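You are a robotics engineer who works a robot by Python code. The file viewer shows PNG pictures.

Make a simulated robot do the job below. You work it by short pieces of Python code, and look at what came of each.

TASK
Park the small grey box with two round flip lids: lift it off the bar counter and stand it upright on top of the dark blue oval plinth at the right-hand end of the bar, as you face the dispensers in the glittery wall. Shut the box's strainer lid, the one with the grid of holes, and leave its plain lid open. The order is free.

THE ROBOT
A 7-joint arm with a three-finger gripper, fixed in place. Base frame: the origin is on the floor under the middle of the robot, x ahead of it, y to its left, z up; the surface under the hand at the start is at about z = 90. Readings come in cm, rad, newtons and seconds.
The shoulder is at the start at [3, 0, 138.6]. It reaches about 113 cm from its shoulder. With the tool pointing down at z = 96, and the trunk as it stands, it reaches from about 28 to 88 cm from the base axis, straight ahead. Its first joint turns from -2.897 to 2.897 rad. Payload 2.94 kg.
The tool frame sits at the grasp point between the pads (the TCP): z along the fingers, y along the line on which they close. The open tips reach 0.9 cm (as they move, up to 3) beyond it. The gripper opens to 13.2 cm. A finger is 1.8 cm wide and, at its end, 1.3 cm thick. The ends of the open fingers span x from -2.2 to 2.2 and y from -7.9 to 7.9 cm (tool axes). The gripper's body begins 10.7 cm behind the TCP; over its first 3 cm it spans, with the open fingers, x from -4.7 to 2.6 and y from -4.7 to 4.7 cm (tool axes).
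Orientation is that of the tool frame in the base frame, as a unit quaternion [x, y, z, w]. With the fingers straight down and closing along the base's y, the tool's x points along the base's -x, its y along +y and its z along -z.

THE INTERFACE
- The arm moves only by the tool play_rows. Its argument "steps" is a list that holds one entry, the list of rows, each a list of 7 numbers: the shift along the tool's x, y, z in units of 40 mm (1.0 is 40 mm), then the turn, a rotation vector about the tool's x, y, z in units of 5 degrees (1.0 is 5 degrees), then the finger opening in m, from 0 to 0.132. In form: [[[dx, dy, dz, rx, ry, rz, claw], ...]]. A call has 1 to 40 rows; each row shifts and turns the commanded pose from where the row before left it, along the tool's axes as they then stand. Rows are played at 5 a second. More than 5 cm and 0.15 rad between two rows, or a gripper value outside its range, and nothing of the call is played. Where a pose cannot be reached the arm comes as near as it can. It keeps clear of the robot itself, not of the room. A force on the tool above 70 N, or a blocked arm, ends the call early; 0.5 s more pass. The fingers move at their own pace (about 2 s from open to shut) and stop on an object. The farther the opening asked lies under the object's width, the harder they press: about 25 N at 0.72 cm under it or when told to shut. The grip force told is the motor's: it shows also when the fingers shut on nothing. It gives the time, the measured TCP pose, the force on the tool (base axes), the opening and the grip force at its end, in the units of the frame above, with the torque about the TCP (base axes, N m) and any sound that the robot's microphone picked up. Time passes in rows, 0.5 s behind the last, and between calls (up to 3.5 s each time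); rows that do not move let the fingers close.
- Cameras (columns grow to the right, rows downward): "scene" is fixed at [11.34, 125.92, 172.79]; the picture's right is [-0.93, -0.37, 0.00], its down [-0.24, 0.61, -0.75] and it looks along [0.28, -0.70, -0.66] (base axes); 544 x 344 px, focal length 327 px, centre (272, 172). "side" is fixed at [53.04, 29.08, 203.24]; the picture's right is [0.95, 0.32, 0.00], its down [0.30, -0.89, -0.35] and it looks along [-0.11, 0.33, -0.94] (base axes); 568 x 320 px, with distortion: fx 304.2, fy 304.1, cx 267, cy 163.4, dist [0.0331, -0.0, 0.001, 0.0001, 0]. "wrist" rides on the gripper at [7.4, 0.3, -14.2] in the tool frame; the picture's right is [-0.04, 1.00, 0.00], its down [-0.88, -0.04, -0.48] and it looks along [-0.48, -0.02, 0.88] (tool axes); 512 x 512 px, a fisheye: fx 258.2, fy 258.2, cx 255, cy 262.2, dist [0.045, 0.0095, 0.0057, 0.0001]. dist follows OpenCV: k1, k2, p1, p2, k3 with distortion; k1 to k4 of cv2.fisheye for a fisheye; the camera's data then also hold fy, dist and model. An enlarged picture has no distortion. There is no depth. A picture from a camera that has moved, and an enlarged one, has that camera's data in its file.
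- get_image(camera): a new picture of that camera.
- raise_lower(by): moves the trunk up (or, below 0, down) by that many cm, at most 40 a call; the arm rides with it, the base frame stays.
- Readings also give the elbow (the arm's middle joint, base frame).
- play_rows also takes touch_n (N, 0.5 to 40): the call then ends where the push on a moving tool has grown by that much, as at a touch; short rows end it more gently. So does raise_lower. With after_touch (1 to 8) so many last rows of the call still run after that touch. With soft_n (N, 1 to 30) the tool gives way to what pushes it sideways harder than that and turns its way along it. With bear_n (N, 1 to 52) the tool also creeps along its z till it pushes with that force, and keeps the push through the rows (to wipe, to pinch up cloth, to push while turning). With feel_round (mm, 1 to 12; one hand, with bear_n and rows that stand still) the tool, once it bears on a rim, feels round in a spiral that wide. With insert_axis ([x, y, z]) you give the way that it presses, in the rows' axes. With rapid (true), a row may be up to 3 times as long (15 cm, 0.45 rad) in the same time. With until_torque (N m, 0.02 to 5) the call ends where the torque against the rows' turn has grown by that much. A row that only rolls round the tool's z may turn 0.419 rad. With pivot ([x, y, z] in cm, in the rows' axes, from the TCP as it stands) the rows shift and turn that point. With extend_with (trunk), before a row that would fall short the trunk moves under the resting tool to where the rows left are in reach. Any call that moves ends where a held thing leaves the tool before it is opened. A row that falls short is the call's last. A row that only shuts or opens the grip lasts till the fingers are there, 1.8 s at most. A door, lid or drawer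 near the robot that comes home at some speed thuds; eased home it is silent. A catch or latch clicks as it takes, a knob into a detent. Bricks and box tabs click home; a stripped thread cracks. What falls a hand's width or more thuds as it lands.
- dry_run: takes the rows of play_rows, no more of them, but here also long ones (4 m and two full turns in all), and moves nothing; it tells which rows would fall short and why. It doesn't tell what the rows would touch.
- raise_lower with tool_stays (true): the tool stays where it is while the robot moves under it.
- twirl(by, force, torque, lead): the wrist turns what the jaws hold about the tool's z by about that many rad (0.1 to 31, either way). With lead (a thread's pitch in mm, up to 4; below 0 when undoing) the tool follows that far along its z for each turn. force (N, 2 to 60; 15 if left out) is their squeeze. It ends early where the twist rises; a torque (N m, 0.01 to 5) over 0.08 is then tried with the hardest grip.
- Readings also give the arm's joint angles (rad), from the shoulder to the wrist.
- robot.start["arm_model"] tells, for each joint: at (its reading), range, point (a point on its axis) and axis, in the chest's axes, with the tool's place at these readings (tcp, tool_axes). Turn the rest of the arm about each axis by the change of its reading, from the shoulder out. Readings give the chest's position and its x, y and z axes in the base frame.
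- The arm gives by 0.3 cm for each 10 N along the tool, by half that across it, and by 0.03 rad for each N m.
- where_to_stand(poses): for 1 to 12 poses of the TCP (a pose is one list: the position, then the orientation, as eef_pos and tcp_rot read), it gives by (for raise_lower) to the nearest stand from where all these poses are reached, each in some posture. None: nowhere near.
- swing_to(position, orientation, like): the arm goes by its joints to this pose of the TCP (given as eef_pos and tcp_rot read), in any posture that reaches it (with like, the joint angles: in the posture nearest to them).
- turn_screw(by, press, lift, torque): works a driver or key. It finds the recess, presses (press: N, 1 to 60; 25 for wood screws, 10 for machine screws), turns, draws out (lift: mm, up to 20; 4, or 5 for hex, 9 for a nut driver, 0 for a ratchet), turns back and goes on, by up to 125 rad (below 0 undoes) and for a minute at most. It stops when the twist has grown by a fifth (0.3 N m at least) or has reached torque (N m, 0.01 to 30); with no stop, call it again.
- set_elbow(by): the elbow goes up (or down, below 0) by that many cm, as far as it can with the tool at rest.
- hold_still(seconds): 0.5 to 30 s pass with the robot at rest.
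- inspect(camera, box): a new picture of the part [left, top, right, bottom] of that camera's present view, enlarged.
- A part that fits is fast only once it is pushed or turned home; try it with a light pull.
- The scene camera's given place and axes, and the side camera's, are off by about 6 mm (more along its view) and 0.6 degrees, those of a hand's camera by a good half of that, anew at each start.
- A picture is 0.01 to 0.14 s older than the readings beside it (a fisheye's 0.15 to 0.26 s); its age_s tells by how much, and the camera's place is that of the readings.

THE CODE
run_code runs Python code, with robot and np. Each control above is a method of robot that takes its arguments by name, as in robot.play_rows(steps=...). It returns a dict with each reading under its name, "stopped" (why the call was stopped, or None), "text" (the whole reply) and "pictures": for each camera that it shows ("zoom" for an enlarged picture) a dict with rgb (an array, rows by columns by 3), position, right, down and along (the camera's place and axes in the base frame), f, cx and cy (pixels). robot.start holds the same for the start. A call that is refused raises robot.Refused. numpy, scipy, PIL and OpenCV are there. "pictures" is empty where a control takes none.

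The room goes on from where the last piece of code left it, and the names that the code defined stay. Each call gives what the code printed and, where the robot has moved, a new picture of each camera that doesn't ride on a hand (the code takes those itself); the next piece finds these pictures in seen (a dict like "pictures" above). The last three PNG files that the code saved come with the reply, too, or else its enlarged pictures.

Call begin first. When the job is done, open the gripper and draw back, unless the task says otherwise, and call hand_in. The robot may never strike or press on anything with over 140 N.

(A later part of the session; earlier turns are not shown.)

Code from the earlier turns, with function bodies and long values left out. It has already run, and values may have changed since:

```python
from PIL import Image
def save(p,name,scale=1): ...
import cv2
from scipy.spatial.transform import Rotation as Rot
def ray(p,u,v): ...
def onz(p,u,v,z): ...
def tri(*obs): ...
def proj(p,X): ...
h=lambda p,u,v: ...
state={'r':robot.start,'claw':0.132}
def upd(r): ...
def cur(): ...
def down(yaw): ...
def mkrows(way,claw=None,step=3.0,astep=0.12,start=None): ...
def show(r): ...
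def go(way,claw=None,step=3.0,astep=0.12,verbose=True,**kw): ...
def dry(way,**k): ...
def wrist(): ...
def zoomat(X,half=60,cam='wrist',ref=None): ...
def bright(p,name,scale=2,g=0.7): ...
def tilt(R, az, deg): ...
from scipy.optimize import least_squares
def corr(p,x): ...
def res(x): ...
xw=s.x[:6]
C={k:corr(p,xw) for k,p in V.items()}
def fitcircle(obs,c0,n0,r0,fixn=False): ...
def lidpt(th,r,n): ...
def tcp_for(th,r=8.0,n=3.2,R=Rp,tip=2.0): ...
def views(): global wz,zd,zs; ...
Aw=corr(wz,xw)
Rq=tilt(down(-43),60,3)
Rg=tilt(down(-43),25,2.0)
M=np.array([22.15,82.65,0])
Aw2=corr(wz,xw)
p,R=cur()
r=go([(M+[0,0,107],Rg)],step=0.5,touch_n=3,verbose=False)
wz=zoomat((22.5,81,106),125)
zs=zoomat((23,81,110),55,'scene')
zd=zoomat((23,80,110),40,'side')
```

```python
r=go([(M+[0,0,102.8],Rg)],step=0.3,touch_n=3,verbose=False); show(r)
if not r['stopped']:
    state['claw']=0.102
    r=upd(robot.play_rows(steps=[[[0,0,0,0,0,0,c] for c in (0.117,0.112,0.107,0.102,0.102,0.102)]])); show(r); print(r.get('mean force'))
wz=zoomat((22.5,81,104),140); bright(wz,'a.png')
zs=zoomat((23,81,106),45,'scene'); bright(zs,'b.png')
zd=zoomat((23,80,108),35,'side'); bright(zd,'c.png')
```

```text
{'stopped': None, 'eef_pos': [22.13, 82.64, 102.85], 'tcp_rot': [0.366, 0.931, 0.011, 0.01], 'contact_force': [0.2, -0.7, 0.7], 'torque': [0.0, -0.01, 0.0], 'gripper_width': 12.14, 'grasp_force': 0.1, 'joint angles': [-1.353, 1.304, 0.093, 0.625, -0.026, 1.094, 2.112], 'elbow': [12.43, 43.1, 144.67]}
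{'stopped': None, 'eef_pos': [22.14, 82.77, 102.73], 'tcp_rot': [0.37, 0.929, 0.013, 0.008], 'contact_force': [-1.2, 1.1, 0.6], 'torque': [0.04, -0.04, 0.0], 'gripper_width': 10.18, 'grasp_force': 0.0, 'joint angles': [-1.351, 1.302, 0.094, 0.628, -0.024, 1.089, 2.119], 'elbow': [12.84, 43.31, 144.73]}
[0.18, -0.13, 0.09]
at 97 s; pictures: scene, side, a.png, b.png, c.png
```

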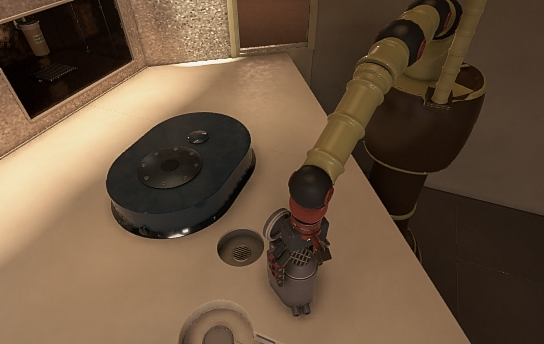

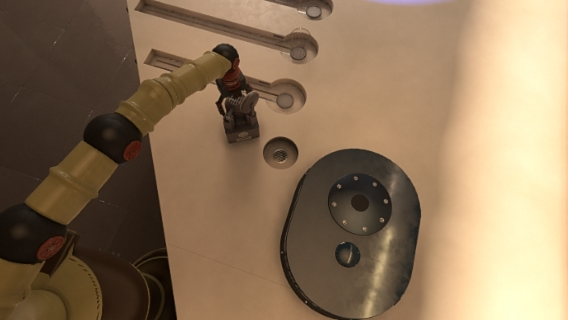

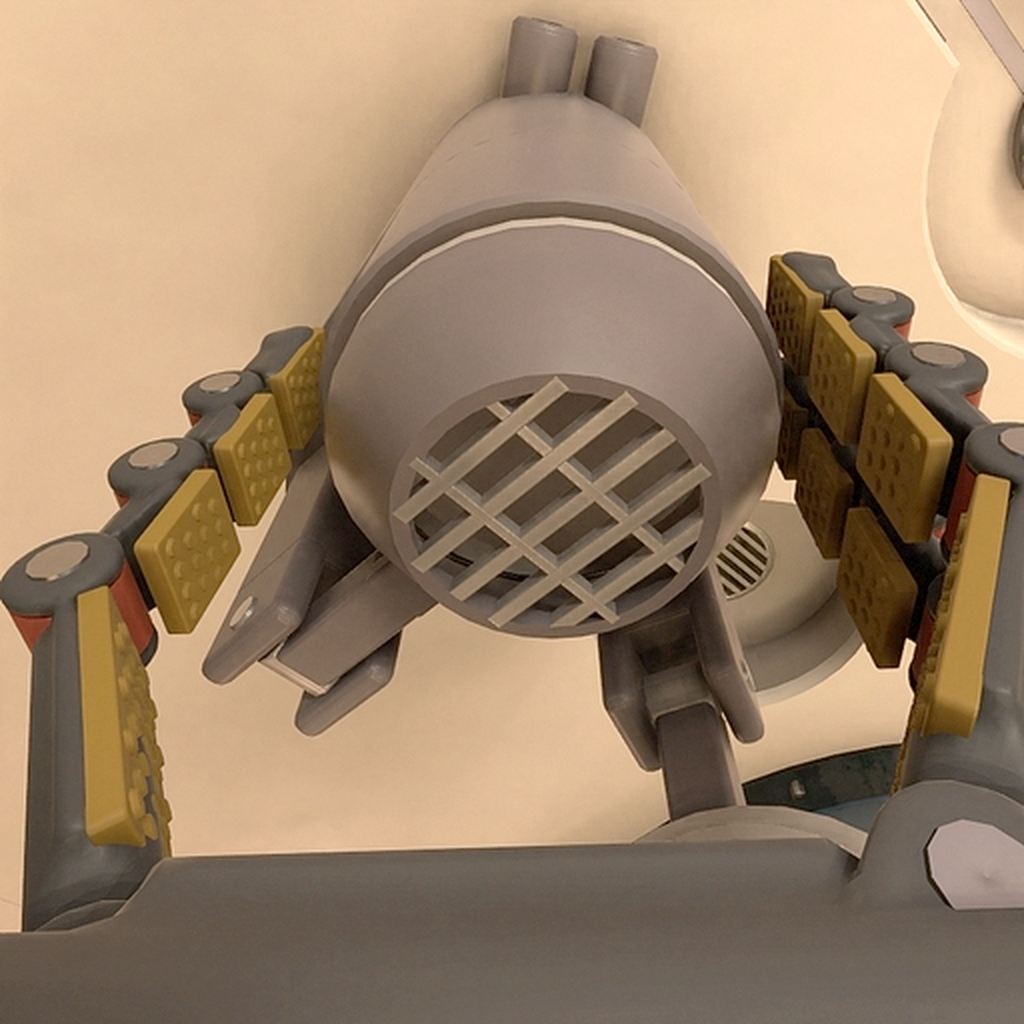

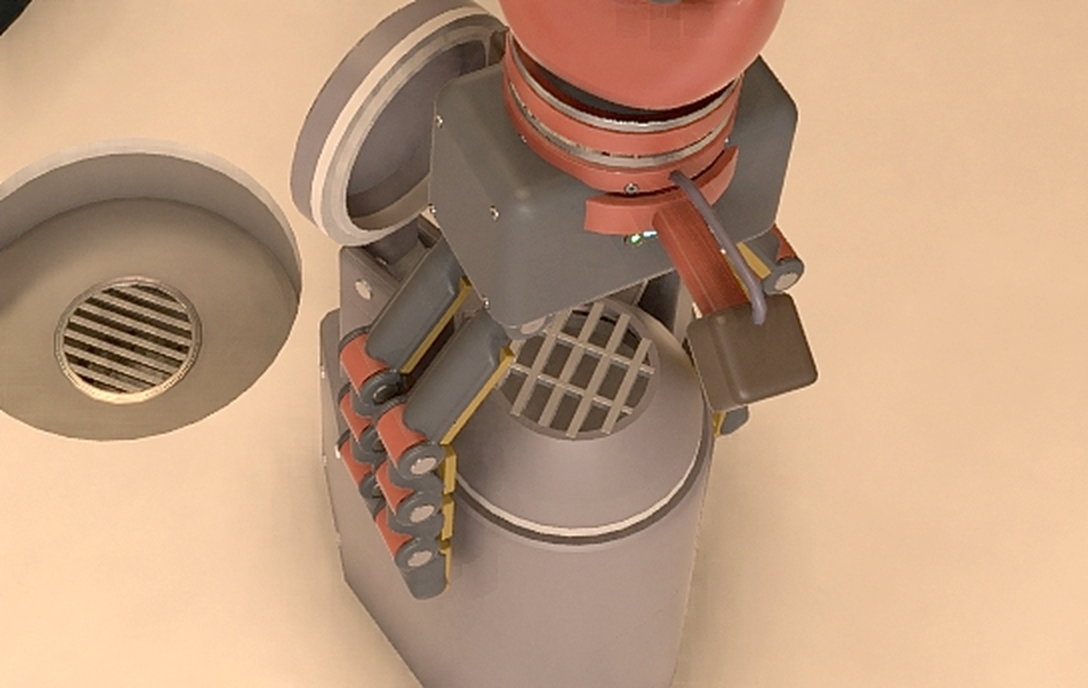

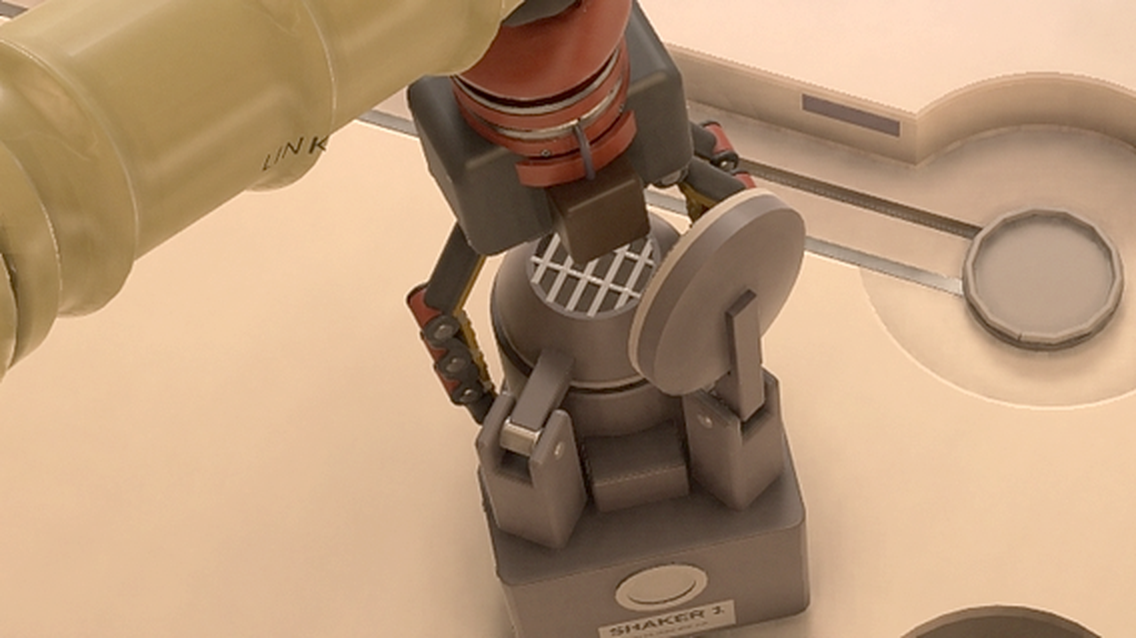

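```python
rb=upd(robot.hold_still(seconds=1.5)); F0=np.array(rb['mean force']); print(F0, rb['torque'])
for c in (0.094,0.089,0.084,0.079,0.075):
    state['claw']=c
    r=upd(robot.play_rows(steps=[[[0,0,0,0,0,0,c]]*4])); print(c,r['gripper_width'],r['grasp_force'],r.get('mean force'),r['torque'],r['eef_pos'])
    if r['grasp_force']>32: break
wz0=zoomat((22.5,81,104),140); bright(wz0,'a.png')
zs=zoomat((23,81,106),45,'scene'); bright(zs,'b.png')
wfull0=wrist(); pose0=cur()
```

```text
[-0.02 -0.02  0.07] [-0.03, 0.01, 0.02]
0.094 9.41 0.1 [-0.2, 0.2, 0.17] [0.02, 0.01, -0.02] [22.11, 82.77, 102.77]
0.089 8.93 1.2 [0.83, 0.65, -0.02] [-0.03, 0.01, 0.02] [22.1, 82.75, 102.85]
0.084 8.9 13.4 [1.57, 1.37, 0.99] [-0.16, 0.07, 0.08] [22.1, 82.67, 102.96]
0.079 8.9 24.3 [0.0, 0.08, 1.25] [0.07, 0.13, -0.03] [22.09, 82.67, 102.96]
0.075 8.89 24.2 [-1.02, -0.32, 1.77] [-0.54, 0.61, -0.01] [22.09, 82.66, 102.96]
at 105 s; pictures: scene, side, a.png, b.png
```

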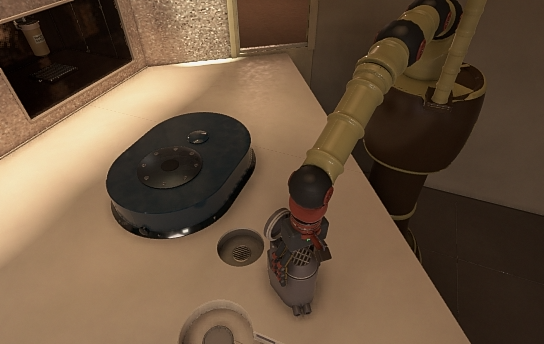

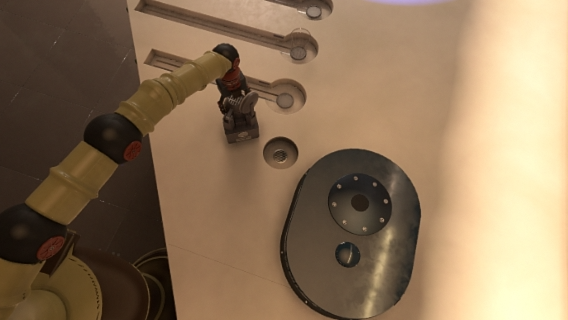

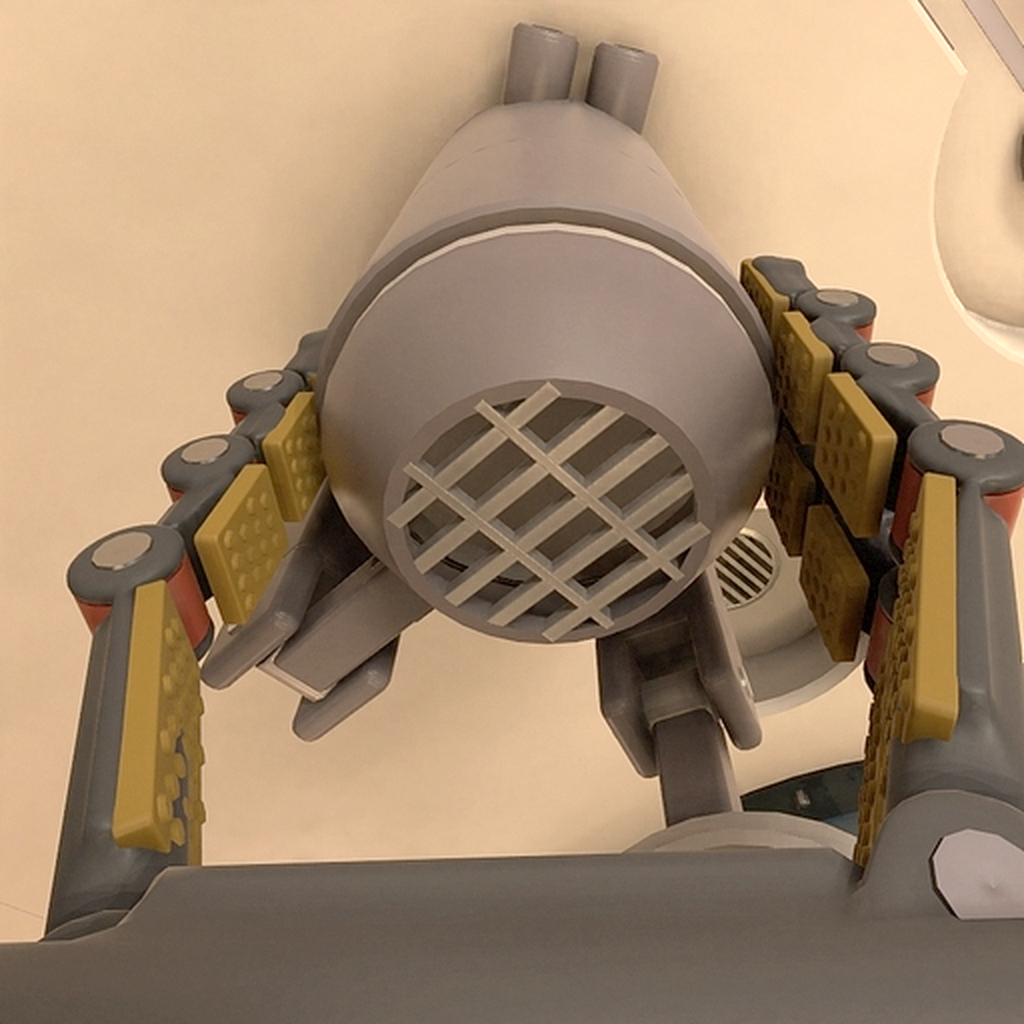

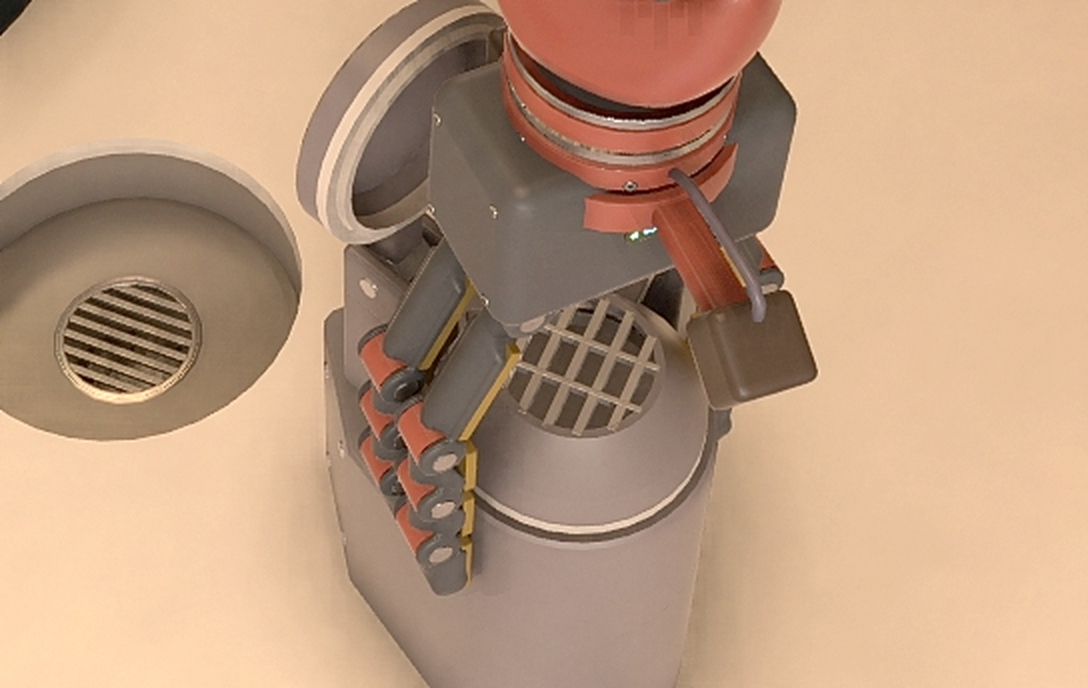

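```python
for i in range(2):
    r=upd(robot.hold_still(seconds=1)); print(r['mean force'],r['torque'],r['grasp_force'],r['gripper_width'])
p,R=cur()
r=go([(p+[0,0,2.5],None)],step=0.3,verbose=True)
r=upd(robot.hold_still(seconds=1.5)); print(r['mean force'],r['torque'],r['grasp_force'],r['gripper_width'])
wz=zoomat(np.array((22.5,81,104))+cur()[0]-pose0[0],140); bright(wz,'a.png')
zs=zoomat((23,81,102),55,'scene'); bright(zs,'b.png')
zd=zoomat((23,80,108),40,'side'); bright(zd,'c.png')
```

```text
[-0.55, 0.33, 1.24] [-0.11, -0.17, 0.01] 23.9 8.89
[-0.51, 0.48, 1.55] [0.03, -0.37, -0.09] 24.7 8.89
time_s: 109.8
eef_pos: [22.19, 82.85, 105.22]
tcp_rot: [0.369, 0.929, 0.011, 0.01]
contact_force: [0.6, 0.7, -9.8]
torque: [0.22, 0.16, -0.01]
gripper_width: 8.89
grasp_force: 23.8
joint angles: [-1.353, 1.253, 0.098, 0.656, -0.028, 1.105, 2.119]
elbow: [12.3, 42.96, 146.26]
joints allow a turn about the tool's z of: [0.873, -5.061]
trunk travel left (down, up): [-45.2, 8.8]
chest position: [0.27, 1.28, 138.7]
chest axes: [[1.0, 0.0, -0.0026], [0.0, 1.0, -0.0095], [0.0026, 0.0095, 1.0]]
[0.0, -0.02, -8.85] [0.22, 0.12, 0.03] 23.9 8.89
at 111 s; pictures: scene, side, a.png, b.png, c.png
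```

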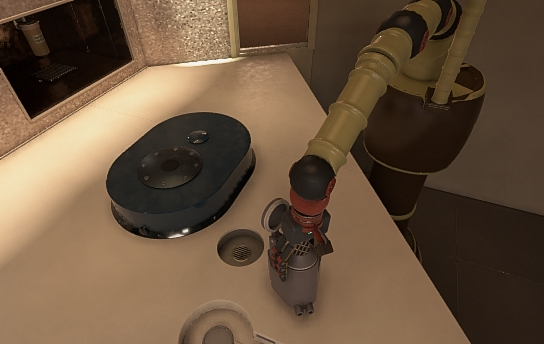

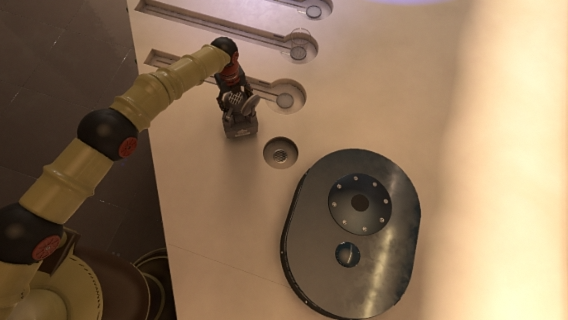

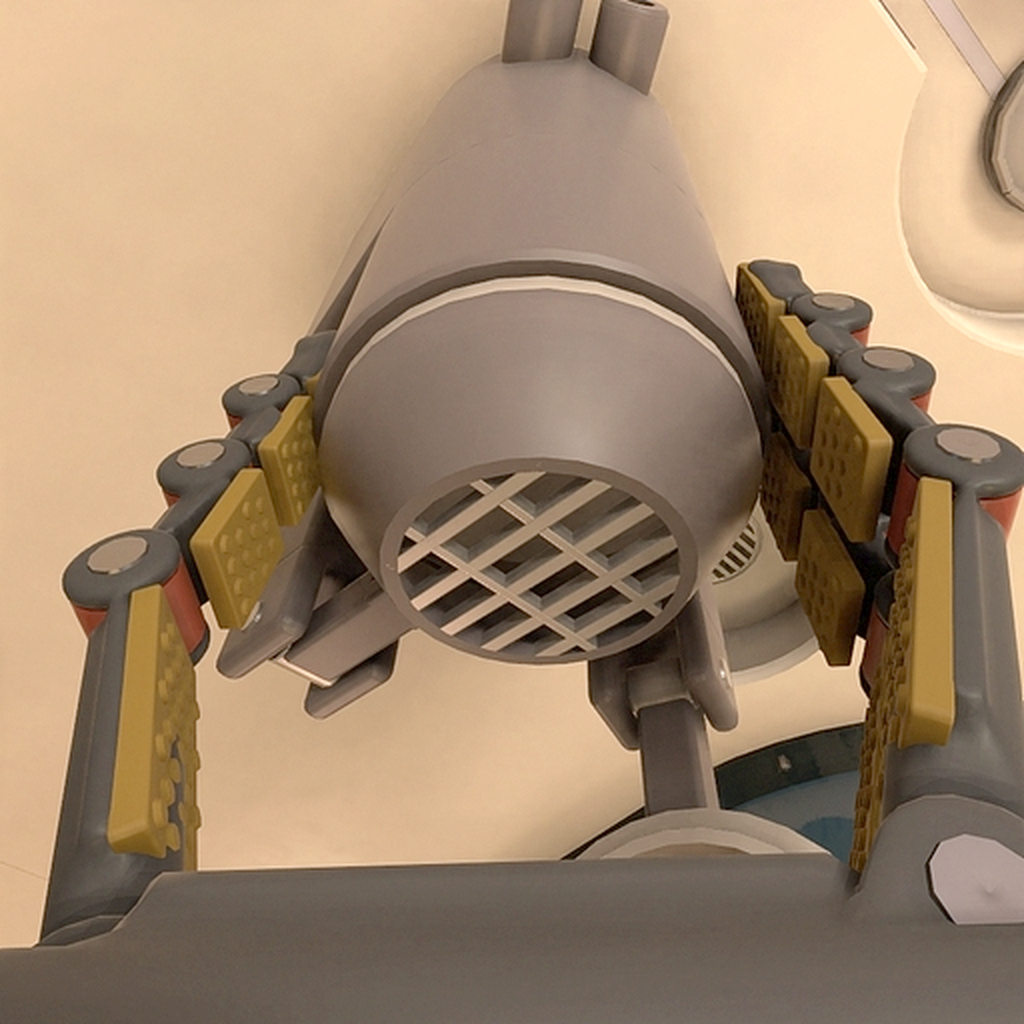

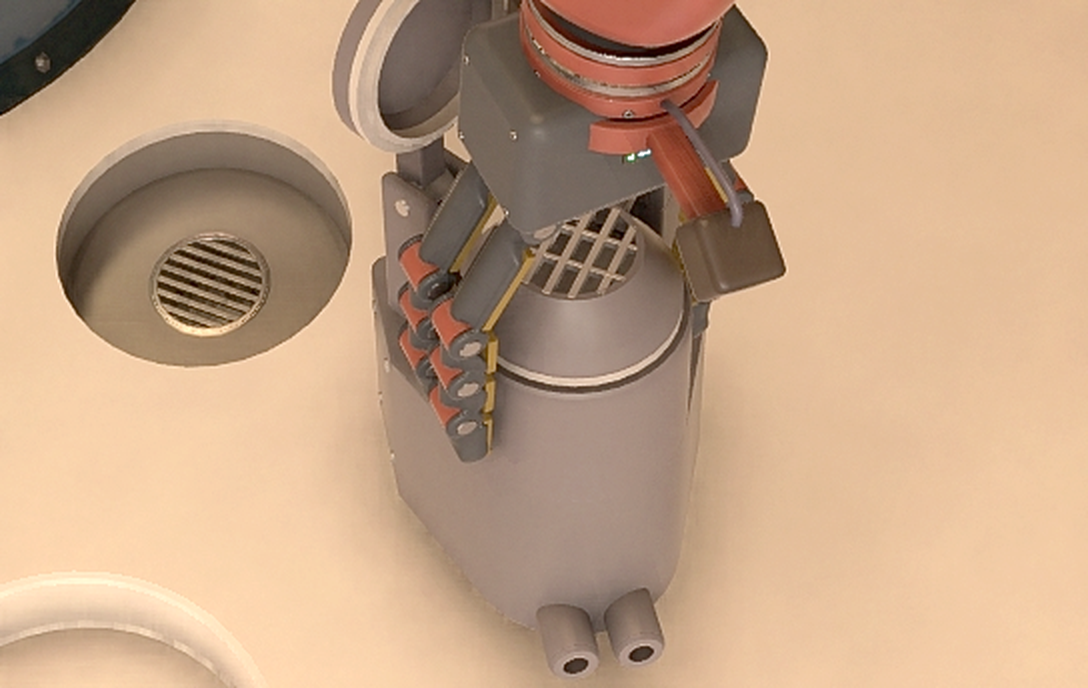

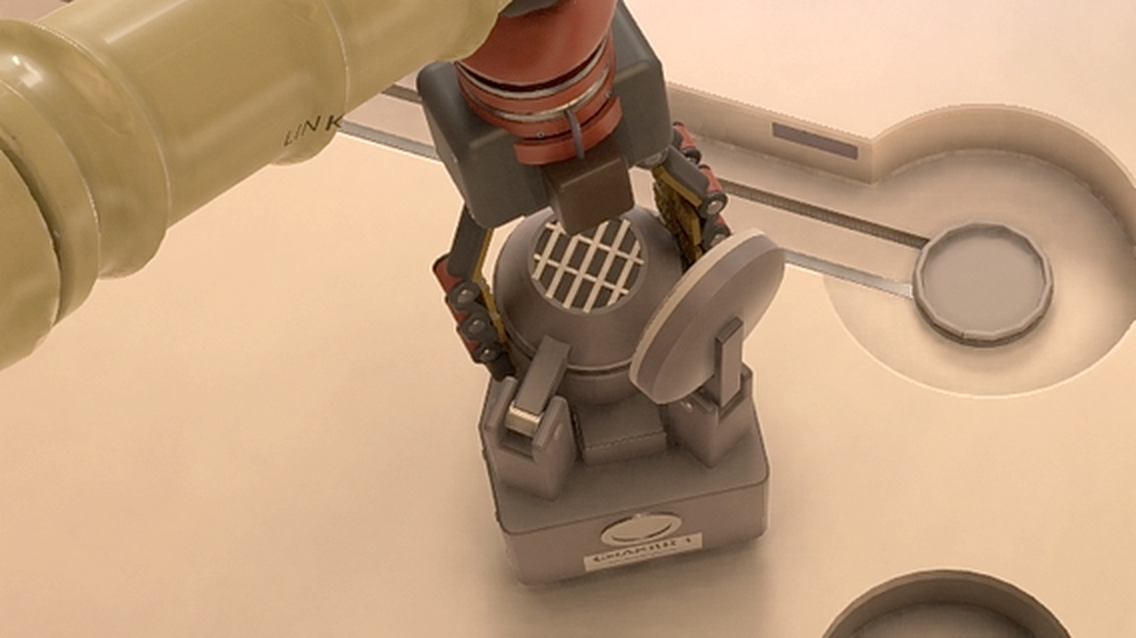

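```python
def tool_cam(p,pose):
    P,R=pose; q=dict(p); q['position']=R.inv().apply(p['position']-P)
    for k in ('right','down','along'): q[k]=R.inv().apply(p[k])
    return q
wa=wrist(); pa=cur()
r=upd(robot.hold_still(seconds=4)); print(r['mean force'],r['torque'],r['grasp_force'],r['gripper_width'])
wb=wrist()
def flow(a,b):
    ga=cv2.cvtColor(a['rgb'],cv2.COLOR_RGB2GRAY); gb=cv2.cvtColor(b['rgb'],cv2.COLOR_RGB2GRAY)
    m=np.zeros_like(ga); m[110:330,205:310]=255
    p0=cv2.goodFeaturesToTrack(ga,60,0.05,4,mask=m)
    p1,st,_=cv2.calcOpticalFlowPyrLK(ga,gb,p0,None,winSize=(15,15),maxLevel=3)
    d=(p1-p0)[st[:,0]==1][:,0]; return np.median(d,0).round(2),len(d)
print('creep px',flow(wa,wb))
# pose of box from wrist picture before/after
c0=corr(wz0,xw); c1=corr(wz,xw)
obs=[((549,511),(539,561),107.6),((545,31),None,0)]
G=onz(*h(c0,549,511),107.6); print('grid',G)
pts0={'grid':((549,511),(539,561),107.6),'postL':((210,682),(226,672),107.0),'postL2':((305,736),(316,713),107.0),'postR1':((645,772),(630,745),107.0),'postR2':((745,743),(725,724),107.0),'noz':((622,48),(632,3),92.0),'rimF':((555,207),(555,255),104.9)}
P0=np.array([onz(*h(c0,*a),z) for a,b,z in pts0.values()]); print(P0.round(1))
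def rs(x):
    X=Rot.from_rotvec(x[3:]).apply(P0-pose0[0])+pa[0]+x[:3]
    return (proj(c1,X)-np.array([h(0,*b)[1:] for a,b,z in pts0.values()])).ravel()
s=least_squares(rs,np.zeros(6)); print(s.x[:3].round(2),np.degrees(s.x[3:]).round(1),np.abs(s.fun).max())
uu=np.array([-0.540,0.8415,0]); vv=np.array([0.8415,0.540,0])
for a,b in [(-6.5,-8.55),(6.5,-8.55),(0,4.45)]:
    X=M+a*vv+b*uu+[0,0,90]; print((Rot.from_rotvec(s.x[3:]).apply(X-pose0[0])+pa[0]+s.x[:3]).round(2))
```

```text
[-0.01, 0.06, -8.77] [0.25, 0.11, 0.03] 23.6 8.89
creep px (array([0.02, 0.24], dtype=float32), 60)
grid [ 21.97551876  82.4484505  107.6       ]
[[ 22.   82.4 107.6]
 [ 20.2  74.5 107. ]
 [ 22.6  74.4 107. ]
 [ 28.9  78.3 107. ]
 [ 29.8  80.4 107. ]
 [ 19.6  88.5  92. ]
 [ 19.1  85.7 104.9]]
[ 0.13 -0.12  0.09] [ 7.4  5.3 -0.4] 2.792678630201067
[20.18 73.76 91.24]
[31.16 80.72 91.12]
[18.82 88.09 93.24]
at 115 s; pictures: scene, side
```

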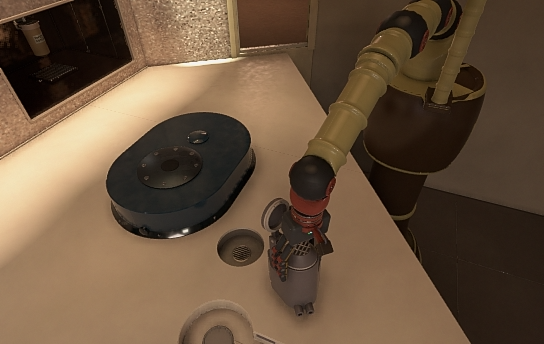

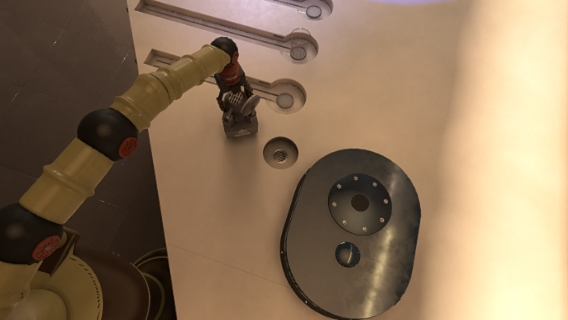

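```python
def ortho(p,z,x0=48,x1=102,y0=16,y1=86,k=10):
    xs=np.arange(x0,x1,1/k); ys=np.arange(y1,y0,-1/k)
    X,Y=np.meshgrid(xs,ys); P=np.stack([X.ravel(),Y.ravel(),np.full(X.size,z)],1)
    uv=proj(p,P).reshape(*X.shape,2).astype(np.float32)
    im=cv2.remap(p['rgb'],uv[...,0],uv[...,1],cv2.INTER_CUBIC)
    im=(255*(im/255.)**0.55).astype(np.uint8).copy()
    for x in range(int(np.ceil(x0/10))*10,x1,10):
        cv2.line(im,(int((x-x0)*k),0),(int((x-x0)*k),im.shape[0]),(0,255,0),1); cv2.putText(im,str(x),(int((x-x0)*k)+2,12),0,0.45,(0,0,255),1)
    for y in range(int(np.ceil(y0/10))*10,y1,10):
        cv2.line(im,(0,int((y1-y)*k)),(im.shape[1],int((y1-y)*k)),(0,255,0),1); cv2.putText(im,str(y),(2,int((y1-y)*k)-2),0,0.45,(0,0,255),1)
    return im
zp=robot.inspect(camera='side',box=[270,140,430,320])['pictures']['zoom']
Image.fromarray(np.hstack([ortho(C['w'],100),ortho(C['w7'],100),ortho(zp,100)])).save('a.png')
bright(zp,'b.png')
```

```text
at 115 s; pictures: a.png, b.png
```

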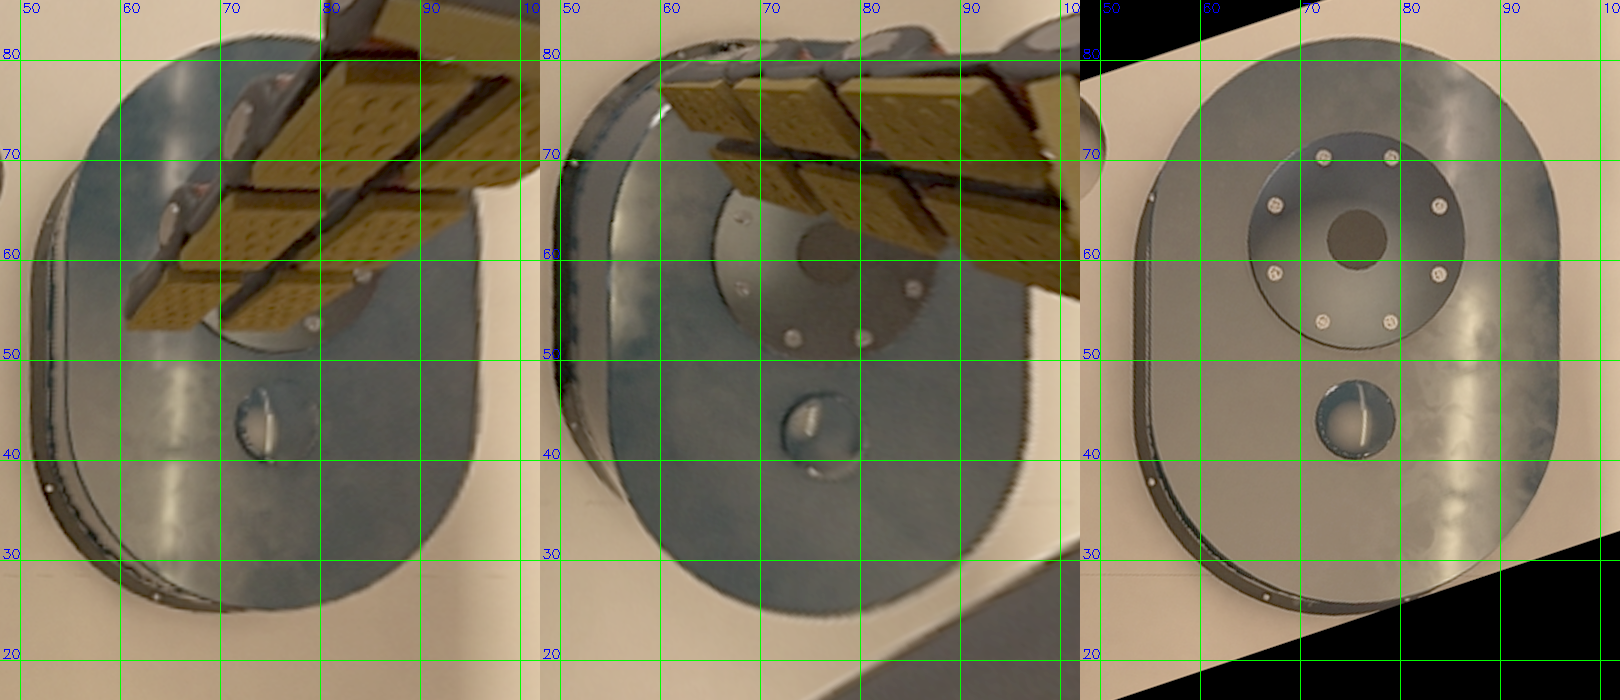

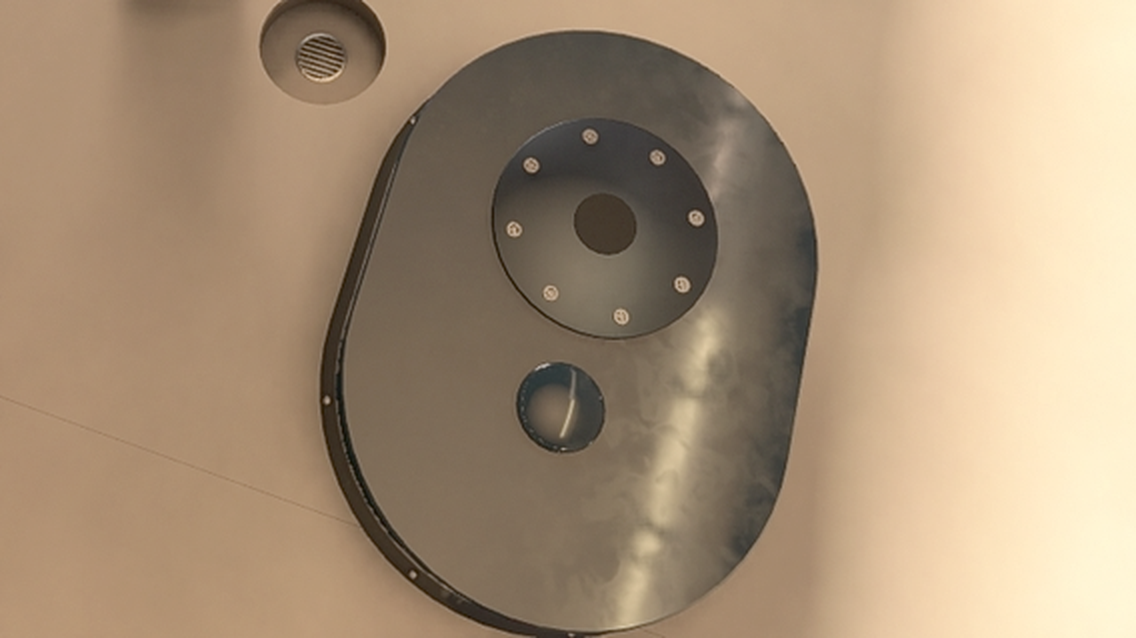

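```python
foot=[(-6.5,-8.55),(0,-8.55),(6.5,-8.55),(6.5,-6),(6.5,-3.3),(5.3,-0.7)]+[(4.45*np.cos(t),4.45*np.sin(t)) for t in np.radians(np.arange(25,156,13))]+[(-5.3,-0.7),(-6.5,-3.3),(-6.5,-6),(-3,-8.55),(3,-8.55),(6.5,-4.6),(-6.5,-4.6),(5.9,-2),(-5.9,-2)]
foot=np.array(foot); noz=np.array([(-2.1,7),(2.1,7)])
def clear(x,y,hd):
    a=np.radians(hd); U=np.array([np.cos(a),np.sin(a)]); Vv=np.array([np.sin(a),-np.cos(a)])
    P=np.array([x,y])+foot[:,:1]*Vv+foot[:,1:]*U; N=np.array([x,y])+noz[:,:1]*Vv+noz[:,1:]*U
    e=lambda P:20.3-np.hypot(P[:,0]-75,P[:,1]-np.clip(P[:,1],45.5,61.5))
    Q=np.vstack([P,N])
    return min(e(P).min(),e(N).min(),(np.hypot(*(Q-[75,61.3]).T)-10.8).min(),(np.hypot(*(Q-[75,43.6]).T)-4).min())
for hd in range(30,360,15):
    best=max((clear(x,y,hd),x,y) for x in np.arange(58,76,0.25) for y in np.arange(30,56,0.25))
    print(hd,np.round(best,2))
# box frame in tool frame
Pn,Rn=cur()
Rbox=Rot.from_rotvec(s.x[3:])*Rot.from_matrix(np.stack([vv,uu,[0,0,1]],1))
Obox=Rot.from_rotvec(s.x[3:]).apply(M+[0,0,90]-pose0[0])+pa[0]+s.x[:3]
Rtb=pa[1].inv()*Rbox; Otb=pa[1].inv().apply(Obox-pa[0]); print(Otb)
Rc=Rot.from_rotvec(vv*np.radians(5))*Rn
way=[(Pn+[0.5,-2,4],Rot.from_rotvec(vv*np.radians(2))*Rn),(Pn+[2,-8,14],Rc)]
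dry(way)
```

```text
30 [ 0.85 75.75 44.  ]
45 [ 0.69 75.5  44.  ]
60 [ 0.74 66.   45.25]
75 [ 0.73 65.25 45.  ]
90 [ 0.97 63.5  47.  ]
105 [ 1.34 61.75 47.75]
120 [ 1.11 61.5  44.  ]
135 [ 0.93 71.75 45.25]
150 [ 1.46 72.75 44.75]
165 [ 1.35 73.25 44.  ]
180 [ 1.13 71.75 42.75]
195 [ 0.99 71.75 41.5 ]
210 [ 0.55 72.25 40.  ]
225 [ 0.58 62.   46.25]
240 [ 1.17 62.   45.  ]
255 [ 1.56 62.25 43.  ]
270 [ 1.63 63.   41.5 ]
285 [ 1.31 64.5  41.  ]
300 [ 1.11 65.75 41.5 ]
315 [ 0.84 67.5  37.  ]
330 [ 0.66 73.5  31.5 ]
345 [ 0.48 75.75 32.  ]
[ 1.92653267  0.08146127 12.7027784 ]
every row is in reach
at 115 s; pictures: scene, side
```

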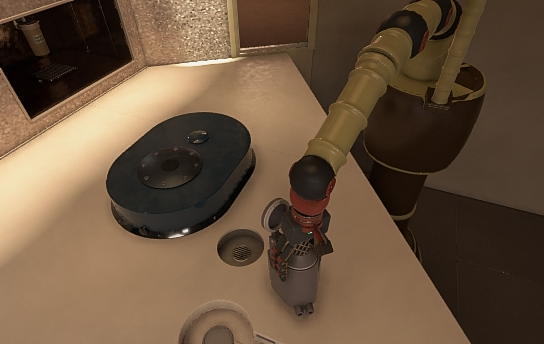

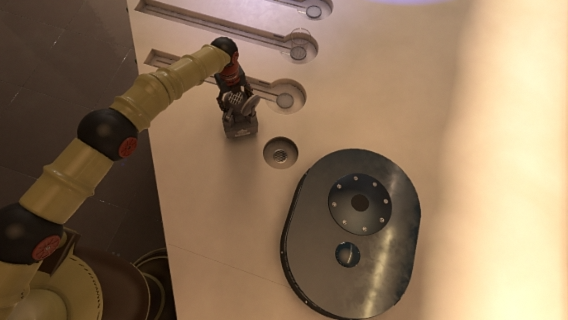

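```python
r=go(way,step=0.6,astep=0.02,verbose=True)
r=upd(robot.hold_still(seconds=1)); print(r['mean force'],r['torque'],r['grasp_force'],r['gripper_width'])
wc=wrist(); print('slip px',flow(wb,wc)); bright(wc,'a.png')
zs=zoomat(cur()[0],60,'scene'); bright(zs,'b.png')
```

```text
time_s: 121.4
eef_pos: [24.03, 74.6, 119.19]
tcp_rot: [0.368, 0.929, 0.039, -0.025]
contact_force: [-0.2, 0.3, -9.2]
torque: [0.17, 0.11, -0.03]
gripper_width: 8.89
grasp_force: 24.1
joint angles: [-1.283, 0.752, 0.244, 1.1, 0.052, 0.955, 2.009]
elbow: [13.32, 34.8, 163.99]
joints allow a turn about the tool's z of: [0.873, -4.887]
trunk travel left (down, up): [-45.2, 8.8]
chest position: [0.34, 1.24, 138.74]
chest axes: [[1.0, 0.0, -0.0026], [0.0, 1.0, -0.0082], [0.0026, 0.0082, 1.0]]
[0.01, -0.03, -9.02] [0.18, 0.1, 0.01] 23.4 8.89
slip px (array([-0.08,  0.49], dtype=float32), 59)
at 122 s; pictures: scene, side, a.png, b.png
```

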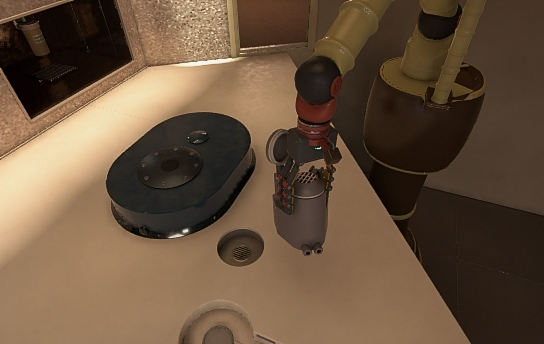

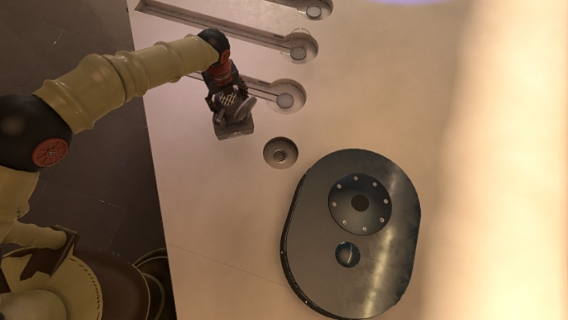

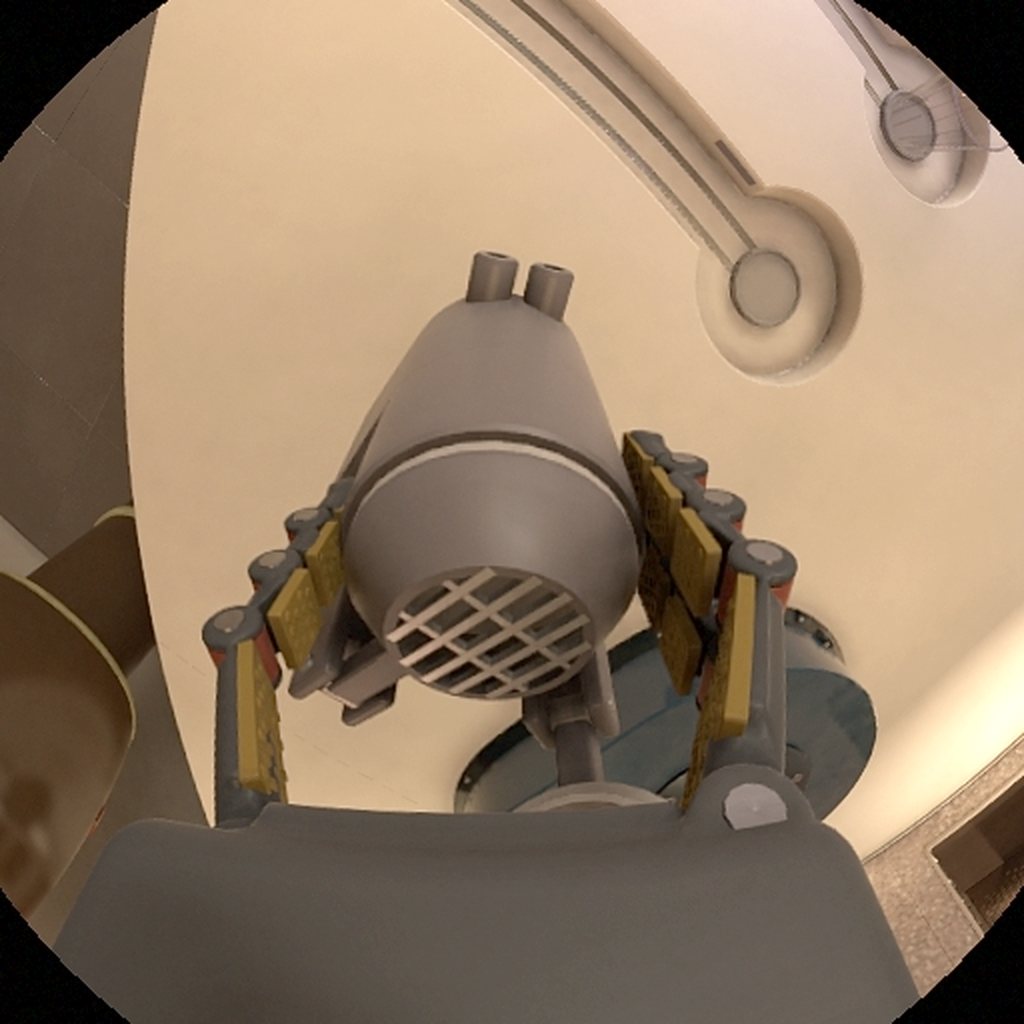

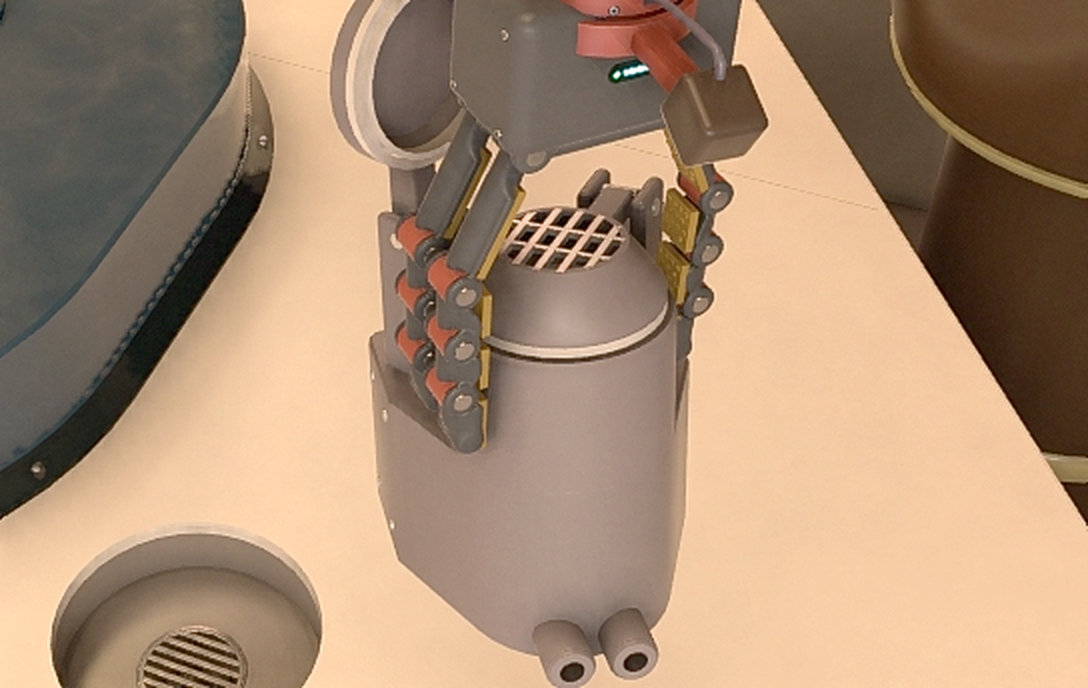

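```python
def boxpose(x,y,z,hd,th):
    a=np.radians(hd); U=np.array([np.cos(a),np.sin(a),0]); Vv=np.array([np.sin(a),-np.cos(a),0])
    O=np.array([x,y,z],float); E=O-8.55*U; T=Rot.from_rotvec(Vv*np.radians(th))
    return E+T.apply(O-E), T*Rot.from_matrix(np.stack([Vv,U,[0,0,1]],1))
def toolpose(*a):
    O,Rb=boxpose(*a); R=Rb*Rtb.inv(); return O-R.apply(Otb),R
def boxnow():
    P,R=cur(); return P+R.apply(Otb),R*Rtb
O,Rb=boxnow(); print(O,np.degrees(np.arccos(Rb.as_matrix()[2,2])))
tx,ty,hd=61.8,47.7,105
way=[toolpose(42,62,105.5,114,14),toolpose(tx,ty,105.5,hd,14)]
print(way[-1][0])
d=dry(way+[toolpose(tx,ty,100.5,hd,10),toolpose(tx,ty,100.5,hd,0)])
if 'every row' in d['text']:
    p,R=cur(); q=way[0][0]; e=(q-p)/np.linalg.norm(q-p); q2=way[1][0]; e2=(q2-q)/np.linalg.norm(q2-q)
    # ease in and out
    w2=[(p+e*0.3,None),(p+e*0.9,None),(p+e*1.8,None),way[0],(q2-e2*1.8,way[1][1]),(q2-e2*0.9,None),(q2-e2*0.3,None),(q2,None)]
    rows=mkrows(w2,step=1.4,astep=0.03); print(len(rows))
    r=go(w2,step=1.4,astep=0.03,verbose=True)
    r=upd(robot.hold_still(seconds=1)); print(r['mean force'],r['torque'],r['grasp_force'],r['gripper_width'])
    wd=wrist(); print('slip px',flow(wc,wd)); bright(wd,'a.png')
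    zs=zoomat(cur()[0]-[0,0,7],50,'scene'); bright(zs,'b.png')
    zd=zoomat(cur()[0]-[0,0,10],55,'side'); bright(zd,'c.png')
```

```text
[ 22.46789046  77.07535489 106.72080813] 14.272027622789045
[ 62.53111483  44.61445117 120.08118957]
every row is in reach
39
time_s: 131.1
eef_pos: [62.51, 44.72, 120.28]
tcp_rot: [0.505, 0.862, 0.043, -0.017]
contact_force: [-0.2, 0.4, -9.2]
torque: [0.18, 0.07, 0.0]
gripper_width: 8.89
grasp_force: 23.3
joint angles: [-0.618, 0.663, 0.29, 1.182, 0.086, 0.935, 1.628]
elbow: [30.71, 19.86, 166.32]
joints allow a turn about the tool's z of: [1.222, -4.538]
trunk travel left (down, up): [-45.2, 8.8]
chest position: [0.88, 0.7, 138.93]
chest axes: [[1.0, -0.0001, -0.0063], [0.0, 1.0, -0.0051], [0.0063, 0.0051, 1.0]]
[-0.34, 0.1, -9.09] [0.25, 0.07, -0.04] 23.8 8.89
slip px (array([-0.01,  0.15], dtype=float32), 33)
at 132 s; pictures: scene, side, a.png, b.png, c.png
```

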